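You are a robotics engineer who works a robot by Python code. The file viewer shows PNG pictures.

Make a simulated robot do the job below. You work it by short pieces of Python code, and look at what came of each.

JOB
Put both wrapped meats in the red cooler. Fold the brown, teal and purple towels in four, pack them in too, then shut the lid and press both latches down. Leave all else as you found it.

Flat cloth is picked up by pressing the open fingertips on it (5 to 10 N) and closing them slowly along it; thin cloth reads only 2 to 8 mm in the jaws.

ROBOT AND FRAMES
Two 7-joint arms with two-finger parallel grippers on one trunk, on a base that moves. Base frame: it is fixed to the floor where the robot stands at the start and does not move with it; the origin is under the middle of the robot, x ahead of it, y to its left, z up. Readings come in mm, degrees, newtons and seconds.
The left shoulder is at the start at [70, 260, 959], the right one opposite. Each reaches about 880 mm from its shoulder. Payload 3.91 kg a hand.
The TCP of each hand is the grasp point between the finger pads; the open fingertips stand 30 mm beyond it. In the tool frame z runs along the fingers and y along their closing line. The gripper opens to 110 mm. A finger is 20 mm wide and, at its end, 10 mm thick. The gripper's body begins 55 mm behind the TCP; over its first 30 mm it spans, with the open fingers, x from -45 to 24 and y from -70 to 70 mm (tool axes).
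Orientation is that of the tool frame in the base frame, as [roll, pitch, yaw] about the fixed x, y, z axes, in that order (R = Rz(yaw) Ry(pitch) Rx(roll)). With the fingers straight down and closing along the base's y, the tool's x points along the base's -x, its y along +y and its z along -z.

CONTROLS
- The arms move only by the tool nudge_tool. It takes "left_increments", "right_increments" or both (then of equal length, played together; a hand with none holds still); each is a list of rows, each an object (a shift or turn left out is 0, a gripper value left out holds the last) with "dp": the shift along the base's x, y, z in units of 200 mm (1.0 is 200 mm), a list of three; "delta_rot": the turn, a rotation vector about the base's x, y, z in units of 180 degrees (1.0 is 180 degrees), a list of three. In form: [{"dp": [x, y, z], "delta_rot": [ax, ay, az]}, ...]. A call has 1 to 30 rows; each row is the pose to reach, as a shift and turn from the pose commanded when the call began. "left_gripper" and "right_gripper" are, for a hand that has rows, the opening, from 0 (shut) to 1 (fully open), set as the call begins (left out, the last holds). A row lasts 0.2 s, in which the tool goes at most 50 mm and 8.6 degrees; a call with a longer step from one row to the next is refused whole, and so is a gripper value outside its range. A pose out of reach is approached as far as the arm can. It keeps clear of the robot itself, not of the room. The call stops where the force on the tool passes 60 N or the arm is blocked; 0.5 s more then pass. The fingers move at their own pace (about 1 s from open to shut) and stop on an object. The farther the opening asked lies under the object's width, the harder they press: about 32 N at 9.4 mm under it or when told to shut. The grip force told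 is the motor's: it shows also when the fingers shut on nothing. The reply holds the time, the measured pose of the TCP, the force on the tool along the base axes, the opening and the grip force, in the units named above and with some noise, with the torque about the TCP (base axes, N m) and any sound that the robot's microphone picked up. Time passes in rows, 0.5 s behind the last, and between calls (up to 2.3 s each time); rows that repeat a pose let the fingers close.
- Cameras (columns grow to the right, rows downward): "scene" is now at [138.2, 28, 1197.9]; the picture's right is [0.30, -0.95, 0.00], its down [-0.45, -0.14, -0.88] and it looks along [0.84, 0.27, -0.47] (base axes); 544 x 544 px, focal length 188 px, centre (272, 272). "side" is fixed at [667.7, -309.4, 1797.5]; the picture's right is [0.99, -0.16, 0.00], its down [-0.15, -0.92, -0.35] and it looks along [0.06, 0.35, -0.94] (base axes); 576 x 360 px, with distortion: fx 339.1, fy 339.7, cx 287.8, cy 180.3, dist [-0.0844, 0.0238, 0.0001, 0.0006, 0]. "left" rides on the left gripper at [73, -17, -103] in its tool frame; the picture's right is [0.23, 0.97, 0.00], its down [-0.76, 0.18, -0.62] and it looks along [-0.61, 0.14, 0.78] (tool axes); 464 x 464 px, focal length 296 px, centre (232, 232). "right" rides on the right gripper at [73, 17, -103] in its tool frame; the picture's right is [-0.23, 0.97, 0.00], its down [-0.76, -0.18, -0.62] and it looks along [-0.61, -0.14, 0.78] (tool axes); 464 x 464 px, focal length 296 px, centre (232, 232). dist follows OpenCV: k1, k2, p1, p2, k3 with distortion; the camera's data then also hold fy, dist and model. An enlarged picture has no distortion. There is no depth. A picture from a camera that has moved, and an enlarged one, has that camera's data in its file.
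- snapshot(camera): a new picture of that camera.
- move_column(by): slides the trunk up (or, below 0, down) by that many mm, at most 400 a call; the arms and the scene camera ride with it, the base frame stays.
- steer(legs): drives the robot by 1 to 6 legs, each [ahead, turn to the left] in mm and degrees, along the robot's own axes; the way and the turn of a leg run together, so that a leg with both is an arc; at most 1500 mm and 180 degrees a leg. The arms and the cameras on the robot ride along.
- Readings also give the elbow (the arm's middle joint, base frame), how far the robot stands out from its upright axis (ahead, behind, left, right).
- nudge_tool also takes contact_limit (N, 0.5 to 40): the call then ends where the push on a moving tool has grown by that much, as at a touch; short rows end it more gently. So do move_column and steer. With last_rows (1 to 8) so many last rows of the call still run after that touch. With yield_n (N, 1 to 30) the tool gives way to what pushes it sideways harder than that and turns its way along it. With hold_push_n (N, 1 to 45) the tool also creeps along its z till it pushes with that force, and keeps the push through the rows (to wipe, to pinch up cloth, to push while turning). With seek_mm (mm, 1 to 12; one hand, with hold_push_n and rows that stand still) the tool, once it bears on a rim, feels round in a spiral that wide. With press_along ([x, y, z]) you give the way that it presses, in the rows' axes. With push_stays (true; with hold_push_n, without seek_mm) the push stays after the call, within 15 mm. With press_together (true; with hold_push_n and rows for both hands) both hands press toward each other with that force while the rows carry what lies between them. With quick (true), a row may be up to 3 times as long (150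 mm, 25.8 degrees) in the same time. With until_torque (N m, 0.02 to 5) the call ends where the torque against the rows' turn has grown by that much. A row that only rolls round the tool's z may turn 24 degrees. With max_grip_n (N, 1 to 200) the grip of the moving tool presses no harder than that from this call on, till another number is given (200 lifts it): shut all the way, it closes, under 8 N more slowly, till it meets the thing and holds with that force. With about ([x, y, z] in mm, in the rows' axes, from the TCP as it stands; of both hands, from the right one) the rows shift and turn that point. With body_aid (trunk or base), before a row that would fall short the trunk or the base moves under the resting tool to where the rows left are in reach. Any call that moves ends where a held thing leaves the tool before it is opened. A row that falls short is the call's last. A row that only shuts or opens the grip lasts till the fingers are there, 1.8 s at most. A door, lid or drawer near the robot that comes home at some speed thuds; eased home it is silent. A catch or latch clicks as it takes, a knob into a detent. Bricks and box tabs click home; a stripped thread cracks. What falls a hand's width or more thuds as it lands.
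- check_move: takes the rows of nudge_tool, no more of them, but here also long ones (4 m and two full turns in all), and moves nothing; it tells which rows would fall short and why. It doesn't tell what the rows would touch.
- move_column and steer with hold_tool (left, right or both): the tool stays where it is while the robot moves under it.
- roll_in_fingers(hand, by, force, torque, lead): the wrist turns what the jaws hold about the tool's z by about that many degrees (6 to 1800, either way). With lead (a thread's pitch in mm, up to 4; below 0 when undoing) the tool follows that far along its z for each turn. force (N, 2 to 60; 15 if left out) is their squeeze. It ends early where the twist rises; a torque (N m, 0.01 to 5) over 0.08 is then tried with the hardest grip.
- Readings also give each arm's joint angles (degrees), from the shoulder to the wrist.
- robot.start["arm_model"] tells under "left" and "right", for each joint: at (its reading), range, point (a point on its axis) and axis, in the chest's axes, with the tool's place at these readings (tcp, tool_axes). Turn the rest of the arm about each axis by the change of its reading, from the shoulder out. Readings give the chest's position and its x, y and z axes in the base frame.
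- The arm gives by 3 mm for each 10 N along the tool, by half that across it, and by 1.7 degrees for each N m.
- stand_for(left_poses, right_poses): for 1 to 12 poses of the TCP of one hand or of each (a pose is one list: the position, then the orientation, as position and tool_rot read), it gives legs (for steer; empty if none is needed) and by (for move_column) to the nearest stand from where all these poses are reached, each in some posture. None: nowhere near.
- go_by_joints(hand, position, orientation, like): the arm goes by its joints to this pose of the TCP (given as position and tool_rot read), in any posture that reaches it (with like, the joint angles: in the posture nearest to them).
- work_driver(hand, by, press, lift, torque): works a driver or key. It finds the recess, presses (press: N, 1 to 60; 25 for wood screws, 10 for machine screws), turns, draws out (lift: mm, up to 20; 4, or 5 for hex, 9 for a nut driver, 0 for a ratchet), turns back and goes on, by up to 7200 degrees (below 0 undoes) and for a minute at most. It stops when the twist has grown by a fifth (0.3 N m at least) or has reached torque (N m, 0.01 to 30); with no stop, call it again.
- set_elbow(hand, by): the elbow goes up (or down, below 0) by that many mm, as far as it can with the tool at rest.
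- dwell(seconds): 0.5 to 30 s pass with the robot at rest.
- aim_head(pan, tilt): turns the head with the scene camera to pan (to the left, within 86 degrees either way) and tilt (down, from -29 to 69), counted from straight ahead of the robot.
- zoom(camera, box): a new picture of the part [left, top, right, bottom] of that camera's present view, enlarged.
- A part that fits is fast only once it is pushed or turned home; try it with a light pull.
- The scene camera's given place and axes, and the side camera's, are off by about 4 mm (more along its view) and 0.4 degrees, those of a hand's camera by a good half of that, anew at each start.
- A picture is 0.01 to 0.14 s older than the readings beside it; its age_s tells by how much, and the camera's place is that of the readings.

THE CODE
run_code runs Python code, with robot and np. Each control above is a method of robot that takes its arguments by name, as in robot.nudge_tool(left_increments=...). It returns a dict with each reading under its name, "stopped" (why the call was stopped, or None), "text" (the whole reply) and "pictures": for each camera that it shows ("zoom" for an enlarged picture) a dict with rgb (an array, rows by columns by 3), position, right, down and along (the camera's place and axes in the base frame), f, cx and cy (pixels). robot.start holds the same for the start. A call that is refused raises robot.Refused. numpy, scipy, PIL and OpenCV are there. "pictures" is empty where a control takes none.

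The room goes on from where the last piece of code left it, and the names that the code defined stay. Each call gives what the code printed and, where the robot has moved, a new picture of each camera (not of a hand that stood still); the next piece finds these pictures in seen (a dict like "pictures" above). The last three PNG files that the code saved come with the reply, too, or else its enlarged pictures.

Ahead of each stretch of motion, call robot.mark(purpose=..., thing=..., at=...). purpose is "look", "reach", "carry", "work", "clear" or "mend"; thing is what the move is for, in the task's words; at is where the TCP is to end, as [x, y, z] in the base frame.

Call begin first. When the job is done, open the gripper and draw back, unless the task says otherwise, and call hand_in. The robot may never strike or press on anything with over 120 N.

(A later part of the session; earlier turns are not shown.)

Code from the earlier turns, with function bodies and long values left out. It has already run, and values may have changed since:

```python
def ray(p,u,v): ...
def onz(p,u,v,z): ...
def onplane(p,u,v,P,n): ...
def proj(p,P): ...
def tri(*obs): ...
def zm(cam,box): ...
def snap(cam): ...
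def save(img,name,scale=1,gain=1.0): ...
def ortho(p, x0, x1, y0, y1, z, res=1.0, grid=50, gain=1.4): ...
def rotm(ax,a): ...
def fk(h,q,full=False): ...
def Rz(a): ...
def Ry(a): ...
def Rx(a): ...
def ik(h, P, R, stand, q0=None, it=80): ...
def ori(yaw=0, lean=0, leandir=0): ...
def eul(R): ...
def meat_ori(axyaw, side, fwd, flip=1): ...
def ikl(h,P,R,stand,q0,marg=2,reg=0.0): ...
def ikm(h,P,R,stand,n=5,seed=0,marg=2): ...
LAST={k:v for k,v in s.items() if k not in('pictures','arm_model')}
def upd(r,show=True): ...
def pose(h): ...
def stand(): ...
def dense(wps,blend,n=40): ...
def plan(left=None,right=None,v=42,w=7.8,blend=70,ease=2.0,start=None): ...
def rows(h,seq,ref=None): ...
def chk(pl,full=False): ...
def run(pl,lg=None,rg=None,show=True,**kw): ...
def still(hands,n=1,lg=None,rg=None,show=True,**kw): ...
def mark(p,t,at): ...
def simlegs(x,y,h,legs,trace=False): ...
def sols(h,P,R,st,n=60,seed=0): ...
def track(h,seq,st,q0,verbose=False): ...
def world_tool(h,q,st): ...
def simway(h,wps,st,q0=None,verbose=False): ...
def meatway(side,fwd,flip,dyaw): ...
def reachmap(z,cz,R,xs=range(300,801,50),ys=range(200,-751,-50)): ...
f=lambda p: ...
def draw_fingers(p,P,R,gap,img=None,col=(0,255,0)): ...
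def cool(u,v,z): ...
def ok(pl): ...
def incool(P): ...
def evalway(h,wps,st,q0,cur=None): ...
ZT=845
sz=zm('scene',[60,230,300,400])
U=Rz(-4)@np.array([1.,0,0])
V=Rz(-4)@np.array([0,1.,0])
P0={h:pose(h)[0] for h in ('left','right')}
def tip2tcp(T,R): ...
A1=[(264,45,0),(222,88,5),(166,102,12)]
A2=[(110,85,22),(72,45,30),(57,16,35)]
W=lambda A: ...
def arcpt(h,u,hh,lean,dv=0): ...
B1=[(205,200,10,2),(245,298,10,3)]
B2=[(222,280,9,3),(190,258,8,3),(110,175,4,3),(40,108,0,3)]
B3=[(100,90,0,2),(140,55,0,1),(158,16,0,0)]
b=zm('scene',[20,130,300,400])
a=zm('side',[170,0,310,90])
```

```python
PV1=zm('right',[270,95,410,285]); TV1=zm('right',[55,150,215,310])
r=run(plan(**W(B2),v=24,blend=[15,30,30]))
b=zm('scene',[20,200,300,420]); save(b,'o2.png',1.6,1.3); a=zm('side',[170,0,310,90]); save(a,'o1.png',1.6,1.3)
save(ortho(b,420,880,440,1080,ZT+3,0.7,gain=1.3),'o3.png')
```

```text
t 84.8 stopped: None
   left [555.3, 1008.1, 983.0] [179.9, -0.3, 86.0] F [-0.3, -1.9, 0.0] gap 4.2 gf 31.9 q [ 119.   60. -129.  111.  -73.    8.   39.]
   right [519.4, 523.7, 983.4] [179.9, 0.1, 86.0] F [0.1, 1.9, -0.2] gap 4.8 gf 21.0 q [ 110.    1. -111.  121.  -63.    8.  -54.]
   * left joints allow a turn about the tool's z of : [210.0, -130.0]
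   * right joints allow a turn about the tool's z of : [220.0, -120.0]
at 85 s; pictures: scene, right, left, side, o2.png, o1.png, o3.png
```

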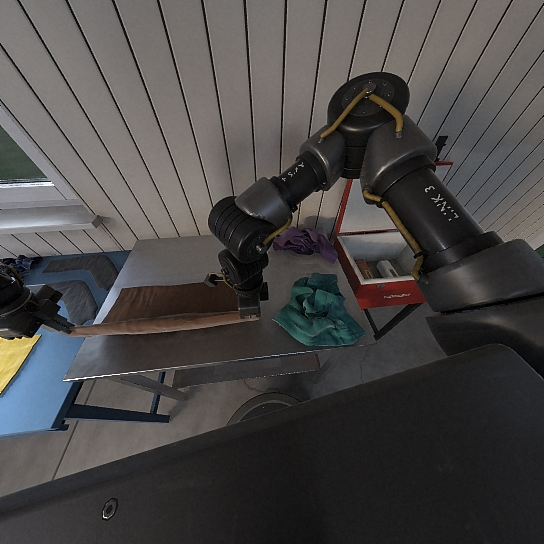

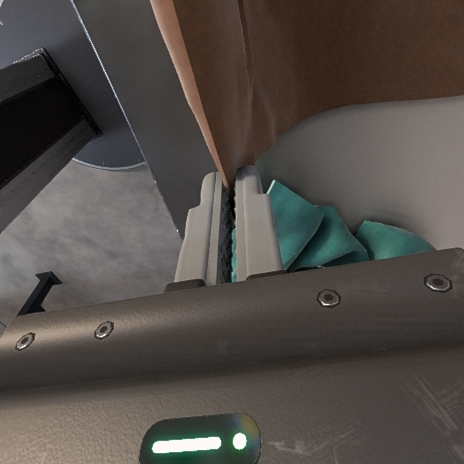

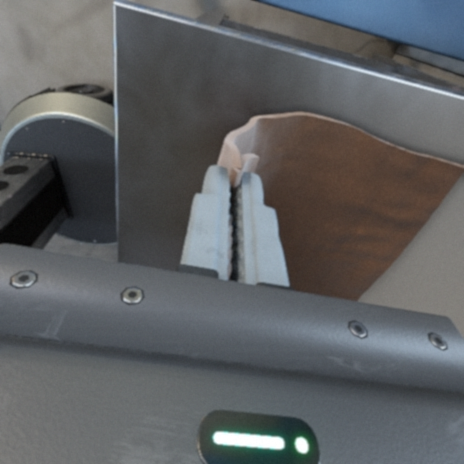

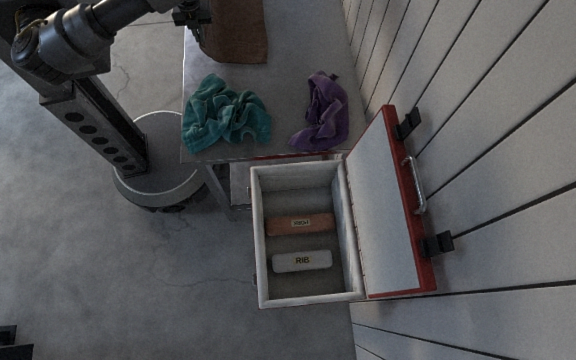

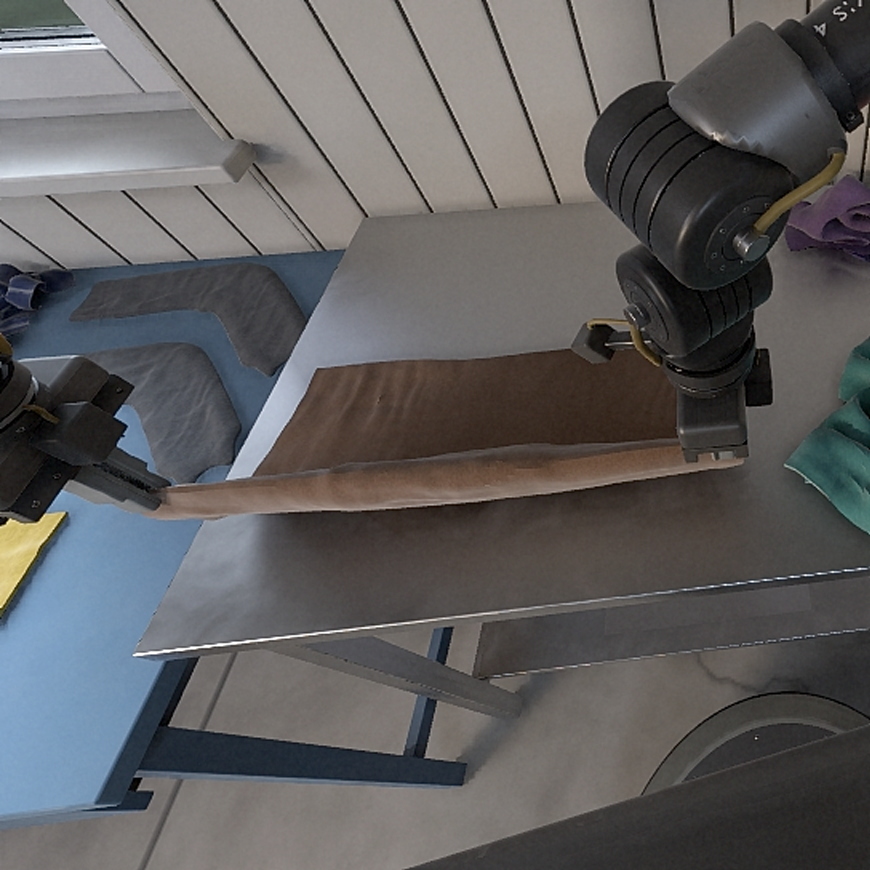

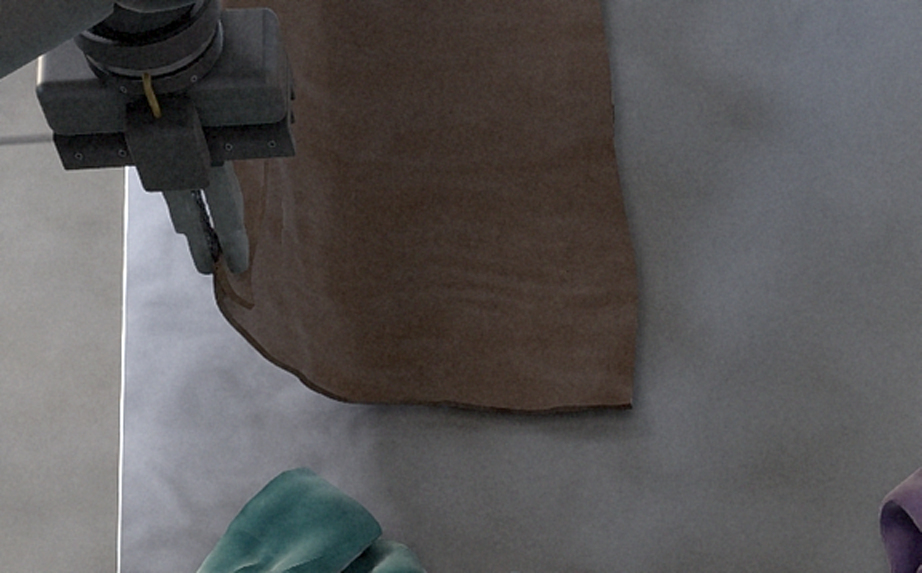

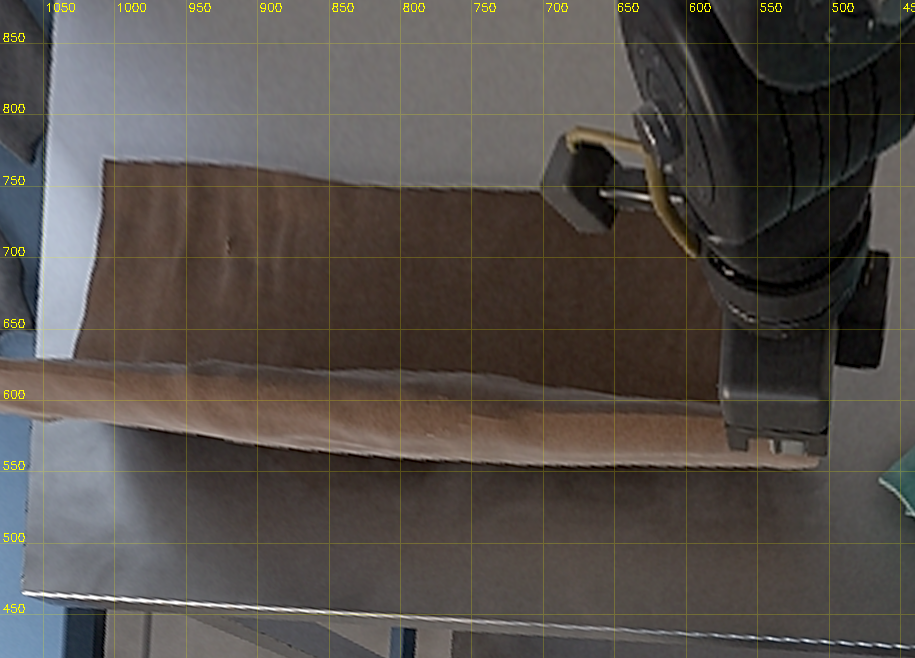

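```python
cr=onz(a,632/1.6,405/1.6,ZT+3); print(cr,onz(seen['left'],463,168,ZT+3))
print((cr-P0['right'])@U+275,(np.array([766,1007,0])-P0['left'])@U+275, (cr-P0['right'])@V,(np.array([766,1007,0])-P0['left'])@V)
B3=[(90,102,8,3),(140,86,16,3),(178,58,22,3)]
print(ok(plan(**W(B3+[(192,30,22,2),(193,14,20,1)]),v=22,blend=25)))
mark('work','brown towel',arcpt('right',193,14,20,1)[0])
r=run(plan(**W(B3),v=22,blend=25))
b=zm('scene',[20,200,300,420]); save(b,'o2.png',1.6,1.3); a=zm('side',[170,0,310,90]); save(a,'o1.png',1.6,1.3)
```

```text
[720.1 489.7 848. ] [ 761.7 1000.1  848. ]
242.54799594259572 249.8167975611188 -23.003937485249864 16.08248472476582
(True, 'every row is in reach')
t 87.3 stopped: None
   left [682.5, 1000.3, 930.4] [158.4, -0.1, 85.8] F [-0.1, -2.3, 0.0] gap 4.2 gf 31.9 q [ 102.   57. -122.   98.  -50.   -7.   30.]
   right [645.9, 515.0, 930.7] [158.3, 0.0, 86.1] F [-0.4, 2.5, 0.3] gap 4.8 gf 20.4 q [ 106.   -2. -123.  108.  -63.  -14.  -64.]
   * left joints allow a turn about the tool's z of : [210.0, -150.0]
   * right joints allow a turn about the tool's z of : [240.0, -110.0]
at 88 s; pictures: scene, right, left, side, o2.png, o1.png
```

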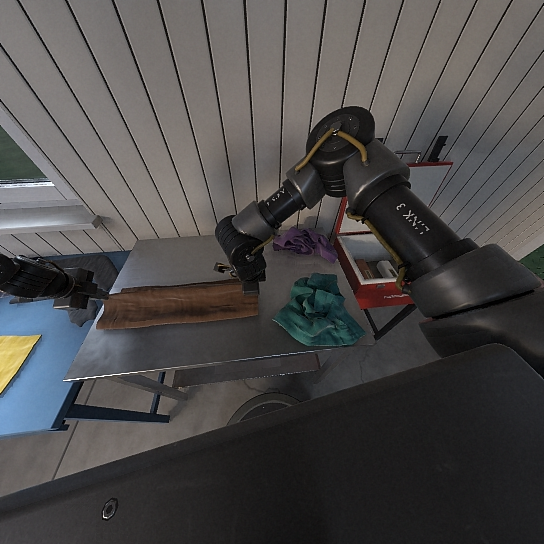

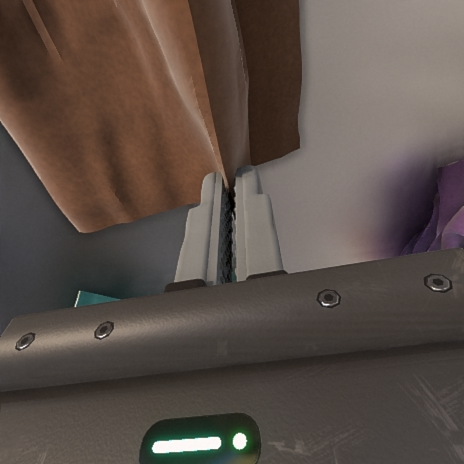

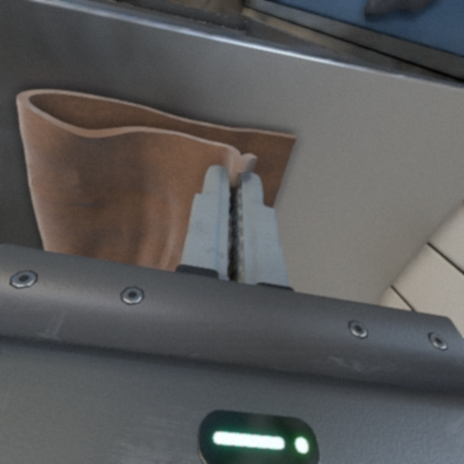

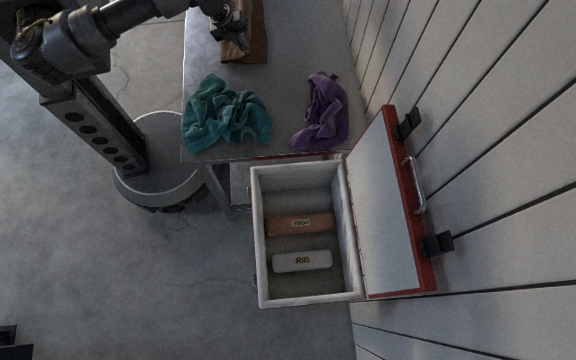

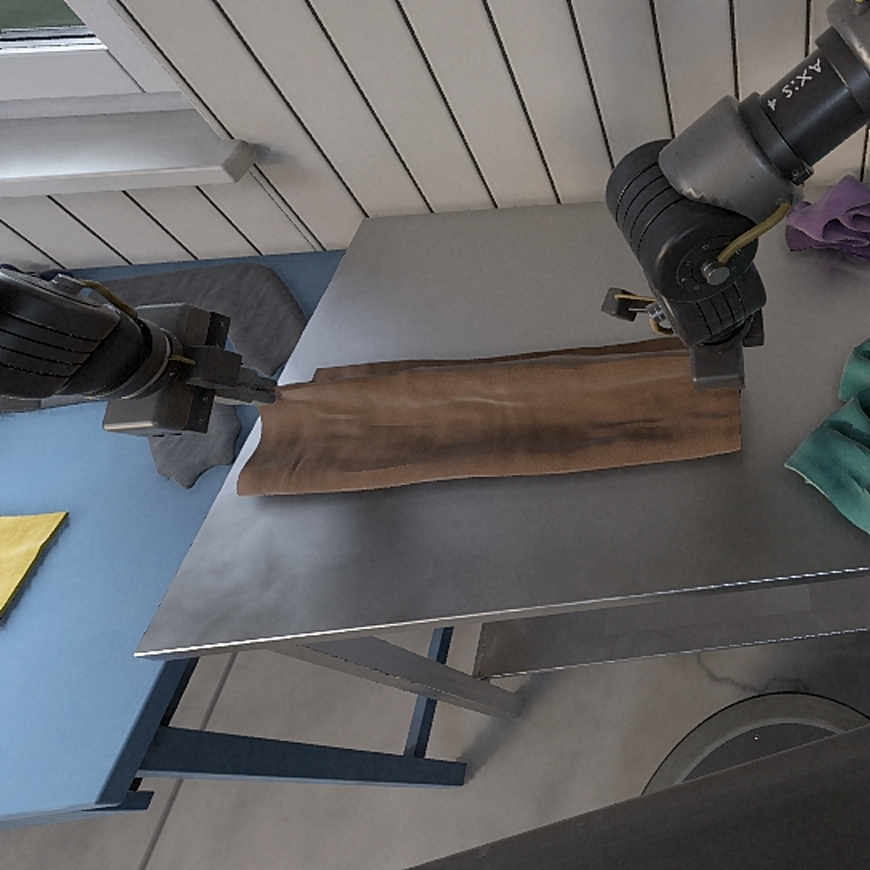

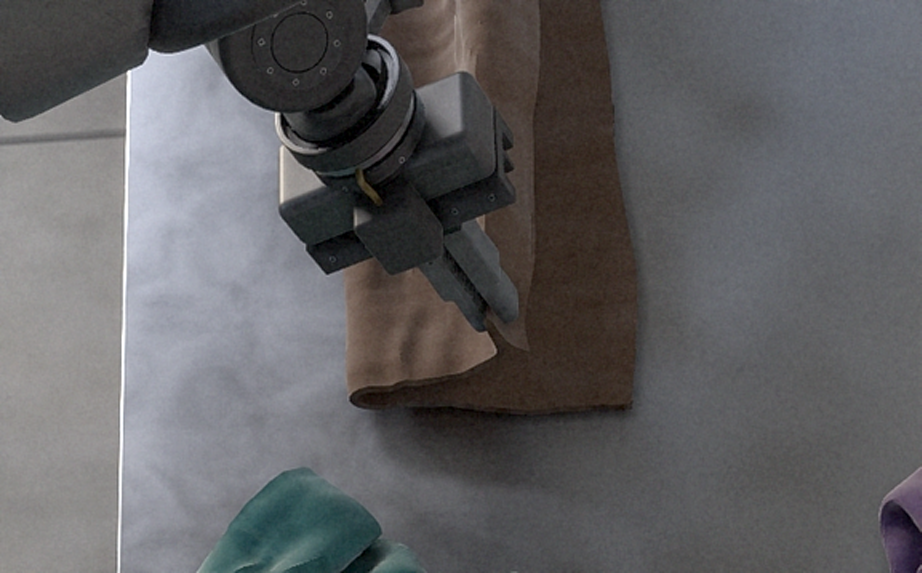

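```python
print(onz(a,350/1.6,398/1.6,ZT+8))
r=run(plan(right=[arcpt('right',197,38,20,2),arcpt('right',190,9,5,1)],left=[arcpt('left',202,38,20,2),arcpt('left',195,9,5,1)],v=15,blend=12))
mark('clear','brown towel',arcpt('right',208,70,0)[0])
seq={h:[arcpt(h,u0+d,hh,ln,1) for d,hh,ln in [(8,9,2),(17,9,0),(21,9,0),(21,10,0),(21,25,0),(21,50,0),(21,68,0)]] for h,u0 in (('left',195),('right',190))}
r=run(seq,lg=50,rg=50,max_grip_n=200)
b=zm('scene',[20,200,300,420]); a=zm('side',[170,0,310,90]); save(a,'o1.png',1.6,1.3)
save(ortho(b,420,880,440,1080,ZT+6,0.7,gain=1.3),'o3.png')
```

```text
[561.2 515.6 853. ]
t 89.3 stopped: None
   left [707.3, 996.9, 884.3] [174.5, 0.3, 86.3] F [0.0, -1.1, 0.7] gap 4.2 gf 31.9 q [  96.   42. -123.   74.  -58.   10.   27.]
   right [666.8, 515.6, 884.5] [174.5, 0.0, 86.0] F [0.3, 1.0, 1.2] gap 4.8 gf 21.2 q [  99.    0. -123.   90.  -57.    3.  -82.]
   * left joints allow a turn about the tool's z of : [210.0, -160.0]
   * right joints allow a turn about the tool's z of : [260.0, -100.0]
t 91.9 stopped: None
   left [731.0, 994.1, 942.8] [-179.9, -0.1, 85.9] F [-0.1, -0.1, 0.2] gap 50.2 gf 0.1 q [ 101.   34. -125.   62.  -68.   21.   21.]
   right [689.9, 512.8, 941.5] [-179.7, 0.0, 86.0] F [0.0, 0.0, 0.1] gap 50.4 gf 0.1 q [ 104.    1. -121.   84.  -60.   17.  -88.]
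   * left joints allow a turn about the tool's z of : [200.0, -160.0]
   * right joints allow a turn about the tool's z of : [270.0, -100.0]
at 92 s; pictures: scene, right, left, side, o1.png, o3.png
```

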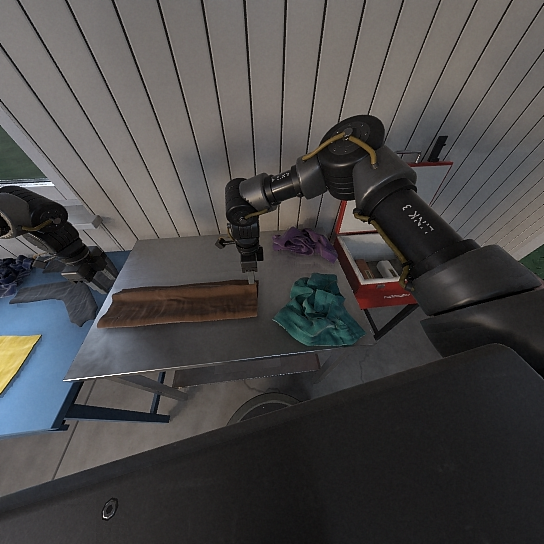

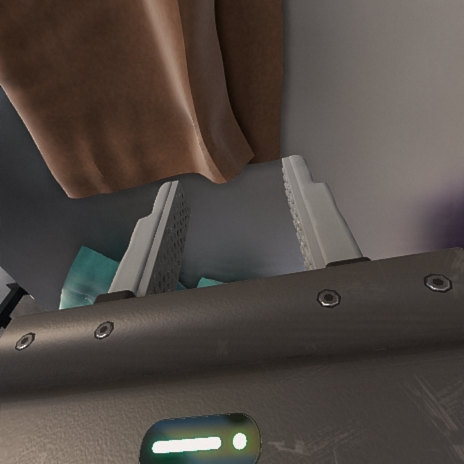

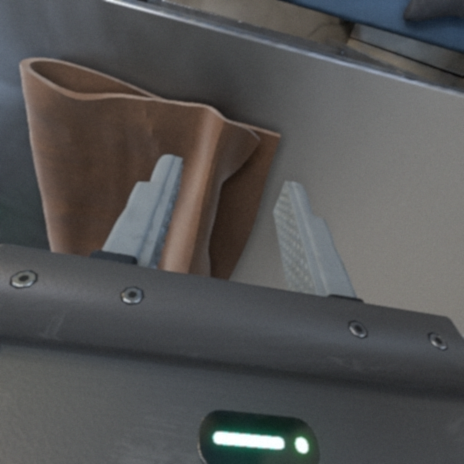

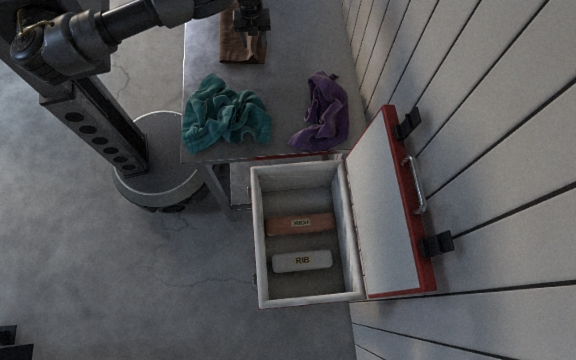

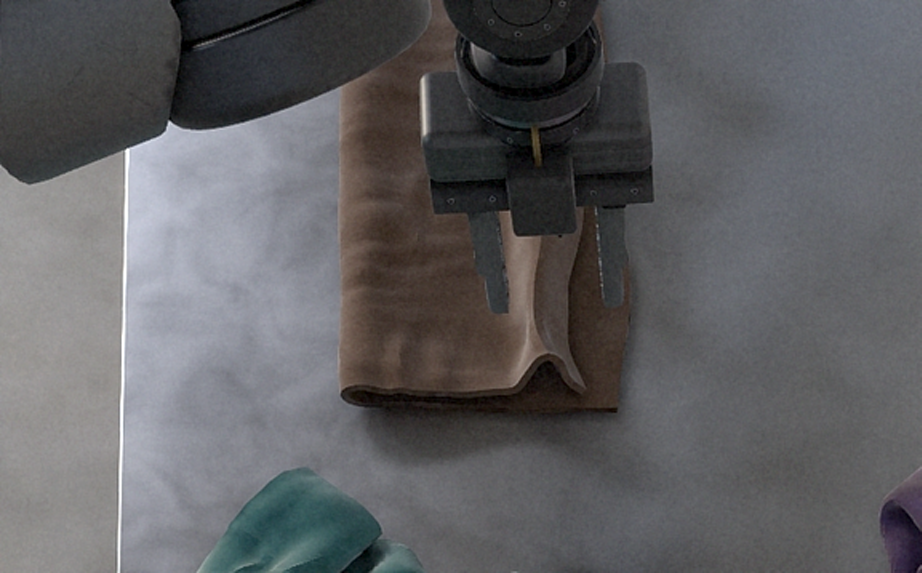

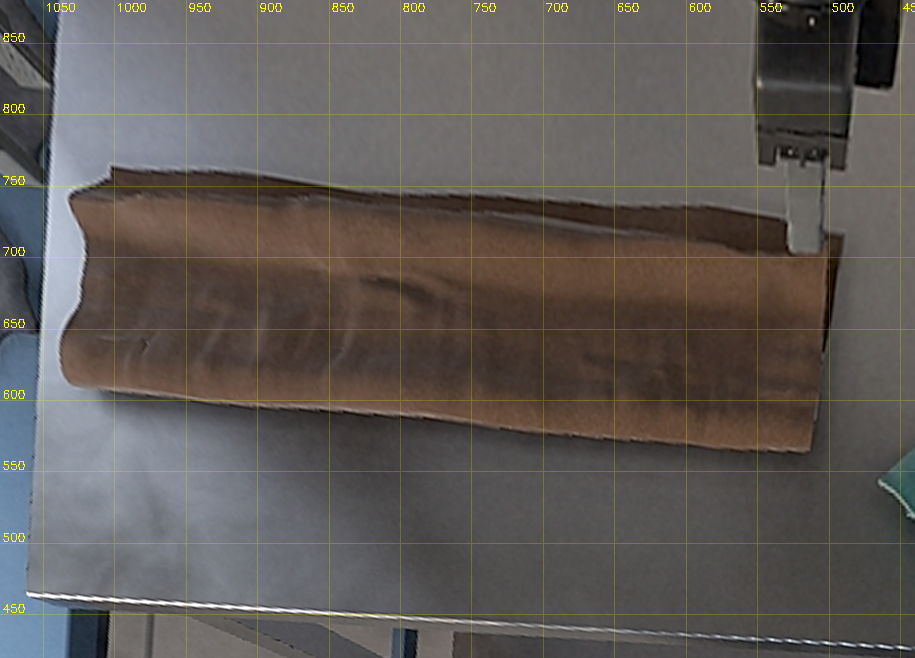

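```python
st=stand(); st2=(st[0]-4,st[1],25,st[3]); RM=ori(-184)
M=np.array([655,757,0.])
print(evalway('right',[(M+[0,-30,960],RM),(M+[0,0,878],RM),(M+[0,0,1130],RM),([720,250,1170],ori(-184,10,-60)),(cool(0,-100,1135),ori(-184,20,-90)),(cool(0,-110,960),ori(-184,15,-90)),(cool(0,80,778),ori(-184,8,-90))],st2,[100,35,-120,100,-60,10,-80],cur=pose('right')))
mark('reach','brown towel',M+[0,0,878])
r=upd(robot.steer(legs=[[0,21]],hold_tool='right')); print(stand())
```

```text
([0, 0, 0, 19, 131, 15, 24], array([  55.2,   57.3,  -60.4,    3. ,  -73.4,   -7. , -119.7]))
t 95.8 stopped: None
   left [522.7, 1175.8, 942.7] [-179.8, 0.1, 107.0] F [-0.3, 0.1, 0.3] gap 50.2 gf 0.1 q [ 101.   34. -125.   62.  -68.   21.   20.]
   right [689.4, 513.5, 941.5] [-179.7, 0.0, 85.9] F [-0.1, 0.0, 0.2] gap 50.4 gf 0.1 q [ 108.   30. -125.  110.  -60.    6.  -74.]
(138.9, 527.6, 25.2, 1230.0)
at 96 s; pictures: scene, left, side
```

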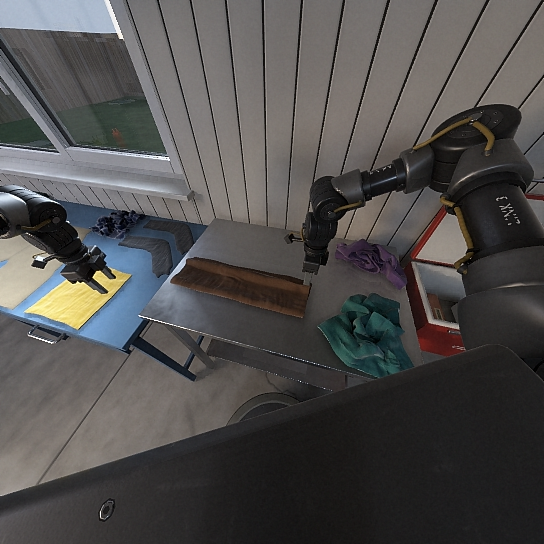

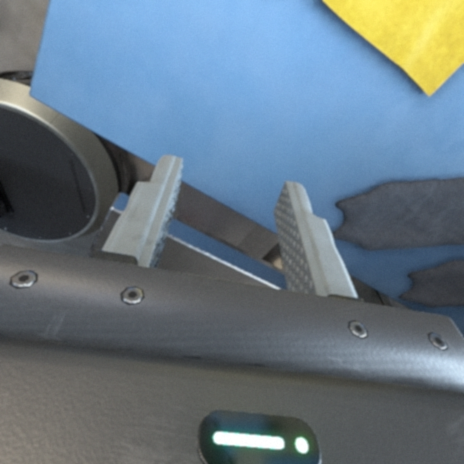

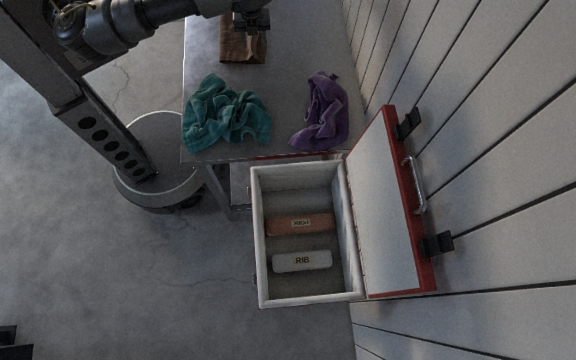

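```python
st=stand()
o,qM=evalway('right',[(M+[0,-30,960],RM),(M+[0,0,878],RM)],st,LAST['right_joint angles']); print(o,qM)
for cz in (1230,1280,1330,1370):
  for ln in (0,15,30,45):
    st2=st[:3]+(cz,)
    way=[(M+[0,0,1130],RM),([740,480,1195],ori(-184,ln/2,-90)),([760,200,1190],ori(-184,ln,-90)),(cool(0,0,1130),ori(-184,ln,-90)),(cool(0,-110,1050),ori(-184,max(ln,20),-90)),(cool(0,-110,960),ori(-184,20,-90)),(cool(0,80,778),ori(-184,5,-90)),(cool(0,80,950),ori(-184,5,-90))]
    print(cz,ln,evalway('right',way,st2,qM))
```

```text
[0, 0] [  93.3   -5.6 -119.    68.1  -63.6   13.6   15.2]
1230 0 ([0, 0, 52, 116, 55, 0, 0, 0], array([ 131.1,   85.8, -140.3,   67.6,  -83. ,    1.1,  -79.9]))
1230 15 ([0, 0, 73, 122, 50, 0, 0, 0], array([ 131.3,   85.8, -140.5,   67.5,  -83. ,    1.1,  -79.9]))
1230 30 ([0, 0, 99, 135, 45, 3, 0, 0], array([ 131.5,   85.7, -140.8,   67.6,  -82.9,    1.2,  -79.8]))
1230 45 ([0, 0, 131, 154, 54, 0, 0, 0], array([ 131.9,   85.7, -141.2,   67.7,  -82.9,    1.2,  -79.8]))
1280 0 ([0, 0, 32, 90, 29, 0, 0, 0], array([  92.1,   85.7, -108.5,   66.3,  -75.6,    1.7,  -79.4]))
1280 15 ([0, 0, 52, 97, 24, 0, 0, 0], array([  92.5,   85.7, -109. ,   66.3,  -75.5,    1.7,  -79.4]))
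1280 30 ([0, 0, 79, 110, 31, 0, 0, 0], array([  95. ,   85.7, -111.8,   66.4,  -75.2,    2. ,  -79.2]))
1280 45 ([0, 0, 113, 131, 36, 0, 0, 0], array([  95.4,   85.7, -112.4,   66.5,  -75.2,    2.1,  -79.2]))
1330 0 ([0, 0, 9, 64, 0, 0, 0, 0], array([  82.3,   83. , -110.4,   64.4,  -64.8,    5.9,  -76.8]))
1330 15 ([0, 0, 28, 68, 5, 0, 0, 0], array([  83.4,   83. , -111.7,   64.5,  -64.6,    6.1,  -76.7]))
1330 30 ([0, 0, 57, 82, 10, 0, 0, 0], array([  84.5,   83. , -113.1,   64.6,  -64.4,    6.3,  -76.5]))
1330 45 ([0, 0, 92, 105, 12, 0, 0, 0], array([  83.3,   83. , -111.6,   64.5,  -64.6,    6.1,  -76.7]))
1370 0 ([0, 0, 0, 36, 0, 0, 0, 0], array([  72.6,   79.9, -108.8,   61.2,  -57.3,    8.8,  -75.1]))
1370 15 ([0, 0, 8, 43, 0, 0, 0, 0], array([  73.9,   79.9, -110.6,   61.3,  -56.9,    9.1,  -74.7]))
1370 30 ([0, 0, 37, 57, 0, 0, 0, 0], array([  73.5,   79.9, -110.1,   61.3,  -57. ,    9. ,  -74.8]))
1370 45 ([0, 0, 74, 83, 0, 0, 0, 0], array([  70. ,   80. , -105.1,   60.9,  -58.2,    8.1,  -75.8]))
at 96 s; pictures: none, as the robot has not moved
```

```python
for cz in (1340,1370,1400,1420):
  for ln in (0,-12,-25):
    st2=st[:3]+(cz,)
    way=[(M+[0,0,1130],RM),([740,480,1190],ori(-184,ln/2,-90)),([760,200,1180],ori(-184,ln,-90)),(cool(0,90,1125),ori(-184,ln,-90)),(cool(0,-110,1040),ori(-184,10,-90)),(cool(0,-110,960),ori(-184,15,-90)),(cool(0,80,778),ori(-184,5,-90)),(cool(0,80,950),ori(-184,5,-90))]
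    print(cz,ln,evalway('right',way,st2,qM))
pl=plan(right=[(M+[10,-90,965],ori(-160)),(M+[0,0,935],RM)],blend=60); o=ok(pl); print(o)
if o[0]:
    r=run(pl,rg=80); p=snap('right'); save(draw_fingers(p,M+[0,0,880],RM,80),'o1.png',1.6,1.2)
    b=zm('scene',[150,210,340,360]); save(ortho(b,480,840,440,1080,ZT+6,0.7,gain=1.3),'o3.png')
```

```text
1340 0 ([0, 0, 0, 41, 21, 0, 0, 0], array([  74.8,   82.5, -103.4,   63.3,  -64.1,    5.6,  -77.3]))
1340 -12 ([0, 0, 0, 37, 19, 0, 0, 0], array([  74.8,   82.5, -103.4,   63.3,  -64.1,    5.6,  -77.3]))
1340 -25 ([0, 0, 0, 34, 23, 0, 0, 0], array([  74.8,   82.5, -103.4,   63.3,  -64.1,    5.6,  -77.3]))
1370 0 ([0, 0, 0, 23, 4, 0, 0, 0], array([ 63.9,  80.1, -96.6,  60.2, -60.1,   6.6, -77.4]))
1370 -12 ([0, 0, 0, 18, 0, 0, 0, 0], array([ 63.9,  80.1, -96.6,  60.2, -60.1,   6.6, -77.4]))
1370 -25 ([0, 0, 0, 12, 4, 0, 0, 0], array([ 63.9,  80.1, -96.6,  60.2, -60.1,   6.6, -77.4]))
1400 0 ([0, 0, 0, 4, 0, 12, 13, 54], array([  40.1,   60.7, -146. ,    3. ,   40.9,   67.5,    0.7]))
1400 -12 ([0, 0, 0, 0, 0, 12, 13, 54], array([  40.1,   60.7, -146. ,    3. ,   40.9,   67.5,    0.7]))
1400 -25 ([0, 0, 0, 0, 0, 12, 13, 54], array([  40.1,   60.7, -146. ,    3. ,   40.9,   67.5,    0.7]))
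1420 0 ([0, 0, 0, 0, 1, 26, 27, 49], array([  39.1,   58.7, -146. ,    3. ,   34.7,   65.5,   -3.8]))
1420 -12 ([0, 0, 0, 0, 1, 26, 27, 49], array([  39.1,   58.7, -146. ,    3. ,   34.7,   65.5,   -3.8]))
1420 -25 ([0, 0, 0, 0, 1, 26, 27, 49], array([  39.1,   58.7, -146. ,    3. ,   34.7,   65.5,   -3.8]))
(True, 'every row is in reach')
t 99.1 stopped: None
   left [522.9, 1175.6, 942.9] [-179.8, 0.1, 107.0] F [-0.1, 0.0, 0.2] gap 50.2 gf 0.0 q [ 101.   34. -125.   62.  -69.   21.   20.]
   right [655.0, 757.0, 934.6] [179.8, 0.2, -3.8] F [-0.1, -0.1, 0.3] gap 80.4 gf 0.2 q [  97.   -4. -112.   69.  -72.   14.   14.]
   * right joints allow a turn about the tool's z of : [160.0, -210.0]
at 99 s; pictures: scene, right, side, o1.png, o3.png
```

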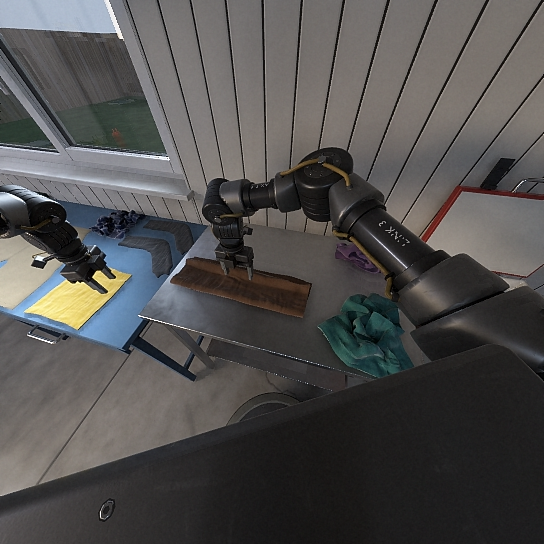

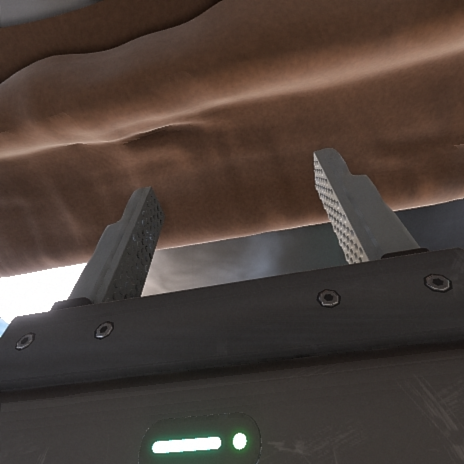

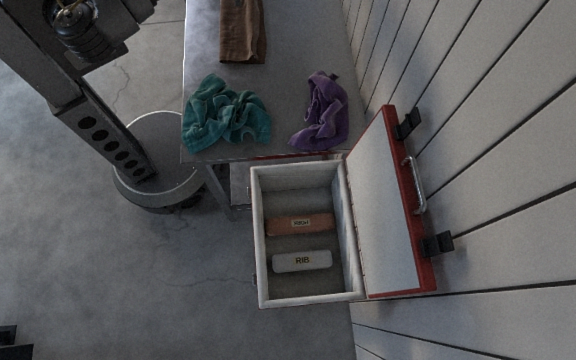

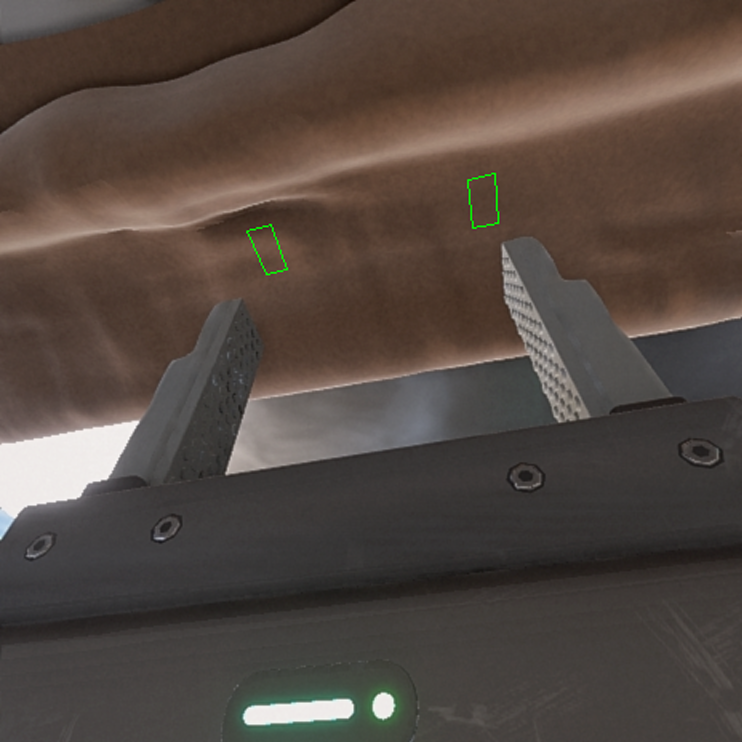

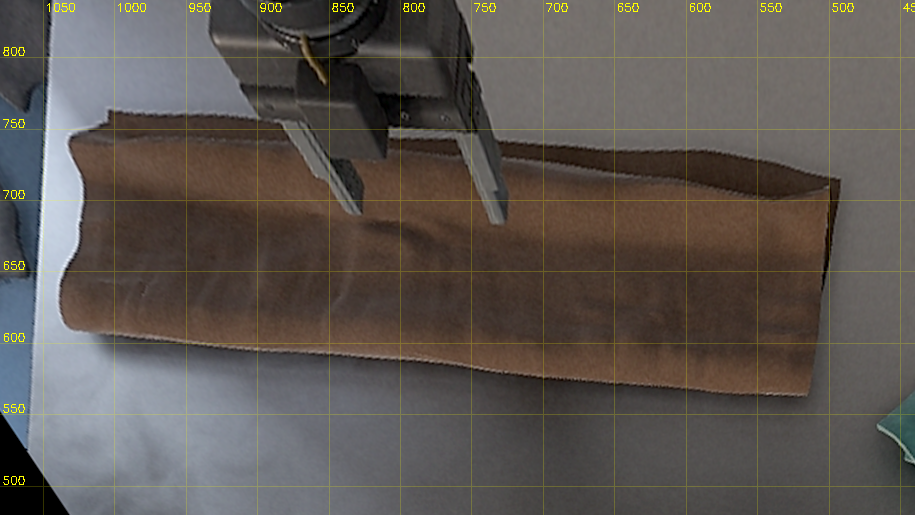

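```python
RM=ori(-184.7); M=np.array([658,759,0.])
r=run(plan(right=[(M+[0,0,882],RM)],v=24),show=False)
mark('work','brown towel',M+[0,0,876])
r=still(['right'],6,hold_push_n=9)
if r['right_wrist_force'][2]<6.5: r=still(['right'],3,hold_push_n=9)
r=still(['right'],6,rg=0,hold_push_n=9,max_grip_n=30)
a=zm('side',[190,0,310,90]); save(a,'o1.png',1.6,1.3); b=zm('scene',[160,210,330,340]); save(b,'o2.png',1.6,1.3)
```

```text
t 101.8 stopped: None
   left [522.2, 1175.2, 943.2] [-179.9, 0.1, 107.0] F [0.0, 0.0, 0.1] gap 50.2 gf 0.0 q [ 101.   34. -125.   62.  -68.   21.   20.]
   right [658.1, 758.7, 877.4] [-179.7, -0.2, -4.8] F [-0.3, -0.7, 8.2] gap 80.4 gf 0.0 q [  91.   -6. -114.   64.  -68.   11.   12.]
   * left_mean force : [0.0, 0.02, 0.14]
   * right_mean force : [-0.12, -0.53, 5.22]
   * right joints allow a turn about the tool's z of : [170.0, -200.0]
t 105.2 stopped: None
   left [522.1, 1175.4, 943.4] [-179.9, 0.1, 107.0] F [-0.1, 0.0, 0.2] gap 50.2 gf 0.1 q [ 101.   34. -125.   62.  -69.   21.   20.]
   right [658.2, 759.6, 877.7] [-179.6, -0.5, -4.9] F [-0.6, 0.2, 9.1] gap 9.6 gf 32.5 q [  91.   -6. -114.   64.  -68.   10.   12.]
   * left_mean force : [-0.07, 0.0, 0.11]
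   * right_mean force : [-0.54, 0.3, 9.22]
   * right joints allow a turn about the tool's z of : [170.0, -200.0]
at 106 s; pictures: scene, right, side, o1.png, o2.png
```

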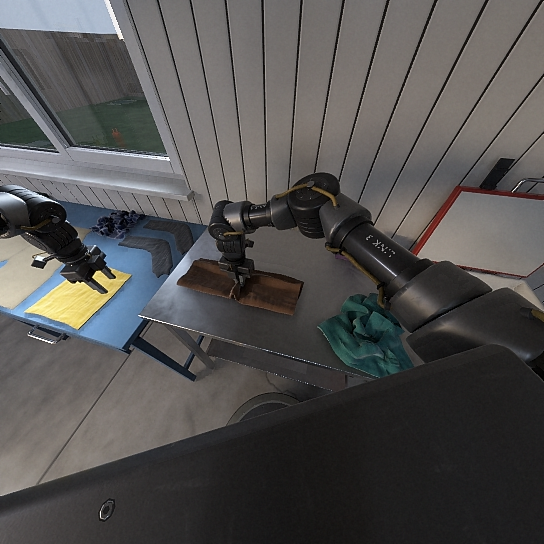

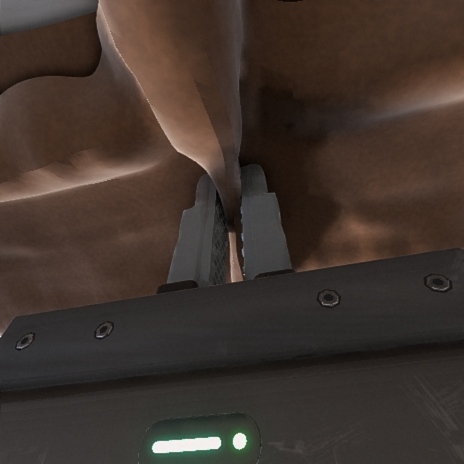

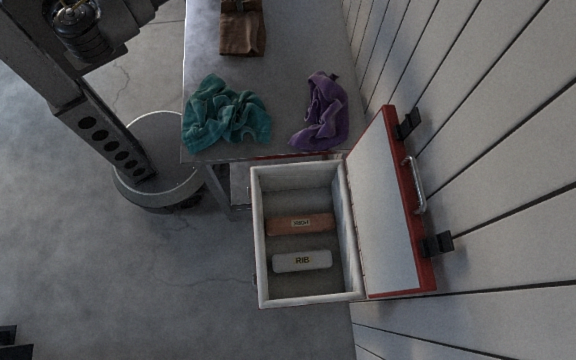

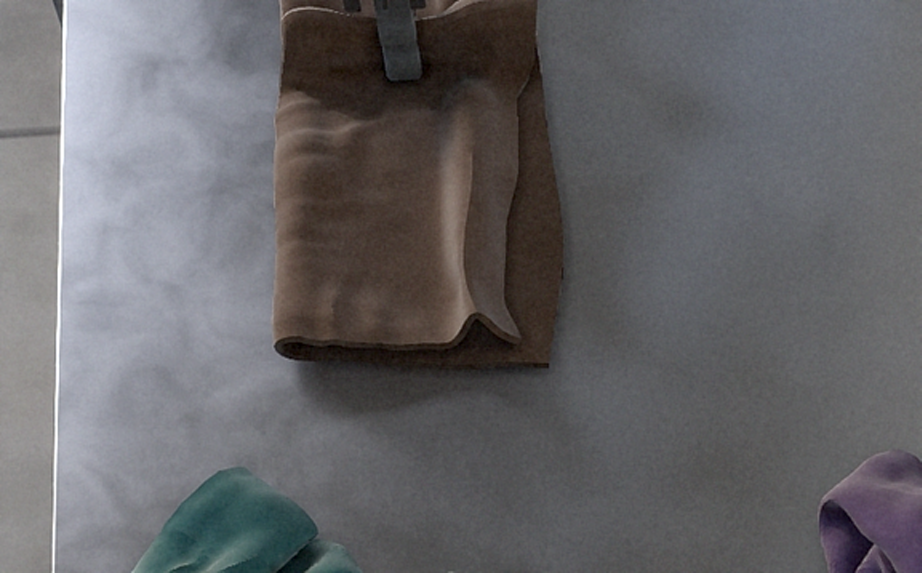

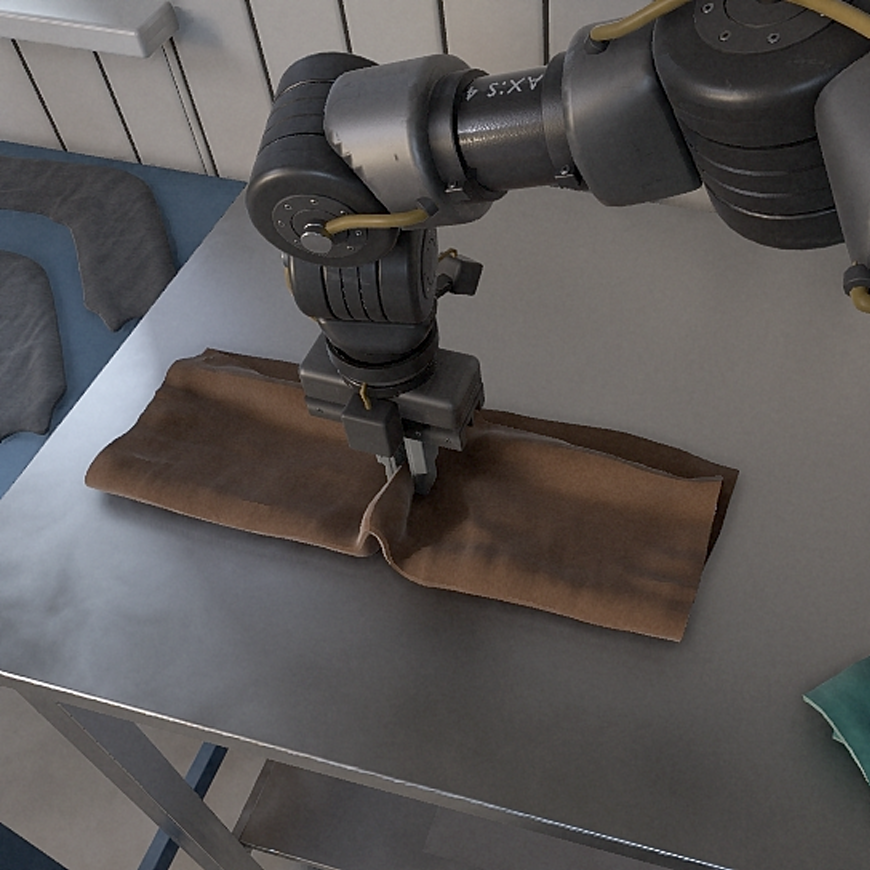

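```python
mark('work','brown towel',M+[0,0,1150])
r=upd(robot.move_column(by=145))
pl=plan(right=[(M+[5,-10,1150],RM)],v=32); o=ok(pl); print(o)
if o[0]: r=run(pl)
a=zm('side',[170,0,330,100]); save(a,'o1.png',1.6,1.3); b=zm('scene',[150,200,330,380]); save(b,'o2.png',1.6,1.3)
```

```text
t 108.3 stopped: None
   left [523.5, 1176.4, 1086.5] [-179.8, 0.1, 107.0] F [0.0, -0.1, 0.1] gap 50.2 gf 0.0 q [ 101.   34. -125.   62.  -68.   22.   20.]
   right [658.4, 759.7, 1018.1] [-179.8, -0.3, -4.8] F [-0.1, 0.1, -0.4] gap 9.6 gf 31.9 q [  91.   -6. -114.   64.  -68.   10.   12.]
(True, 'every row is in reach')
t 110.2 stopped: None
   left [523.2, 1175.5, 1087.6] [-179.8, 0.1, 107.0] F [-0.2, -0.2, 0.0] gap 50.2 gf 0.0 q [ 101.   34. -125.   62.  -68.   21.   20.]
   right [662.7, 748.5, 1151.1] [179.9, 0.0, -4.8] F [-0.1, -0.1, -0.8] gap 9.6 gf 31.6 q [ 107.   -3. -114.   74.  -70.   23.   17.]
   * right joints allow a turn about the tool's z of : [160.0, -210.0]
at 111 s; pictures: scene, right, left, side, o1.png, o2.png
```

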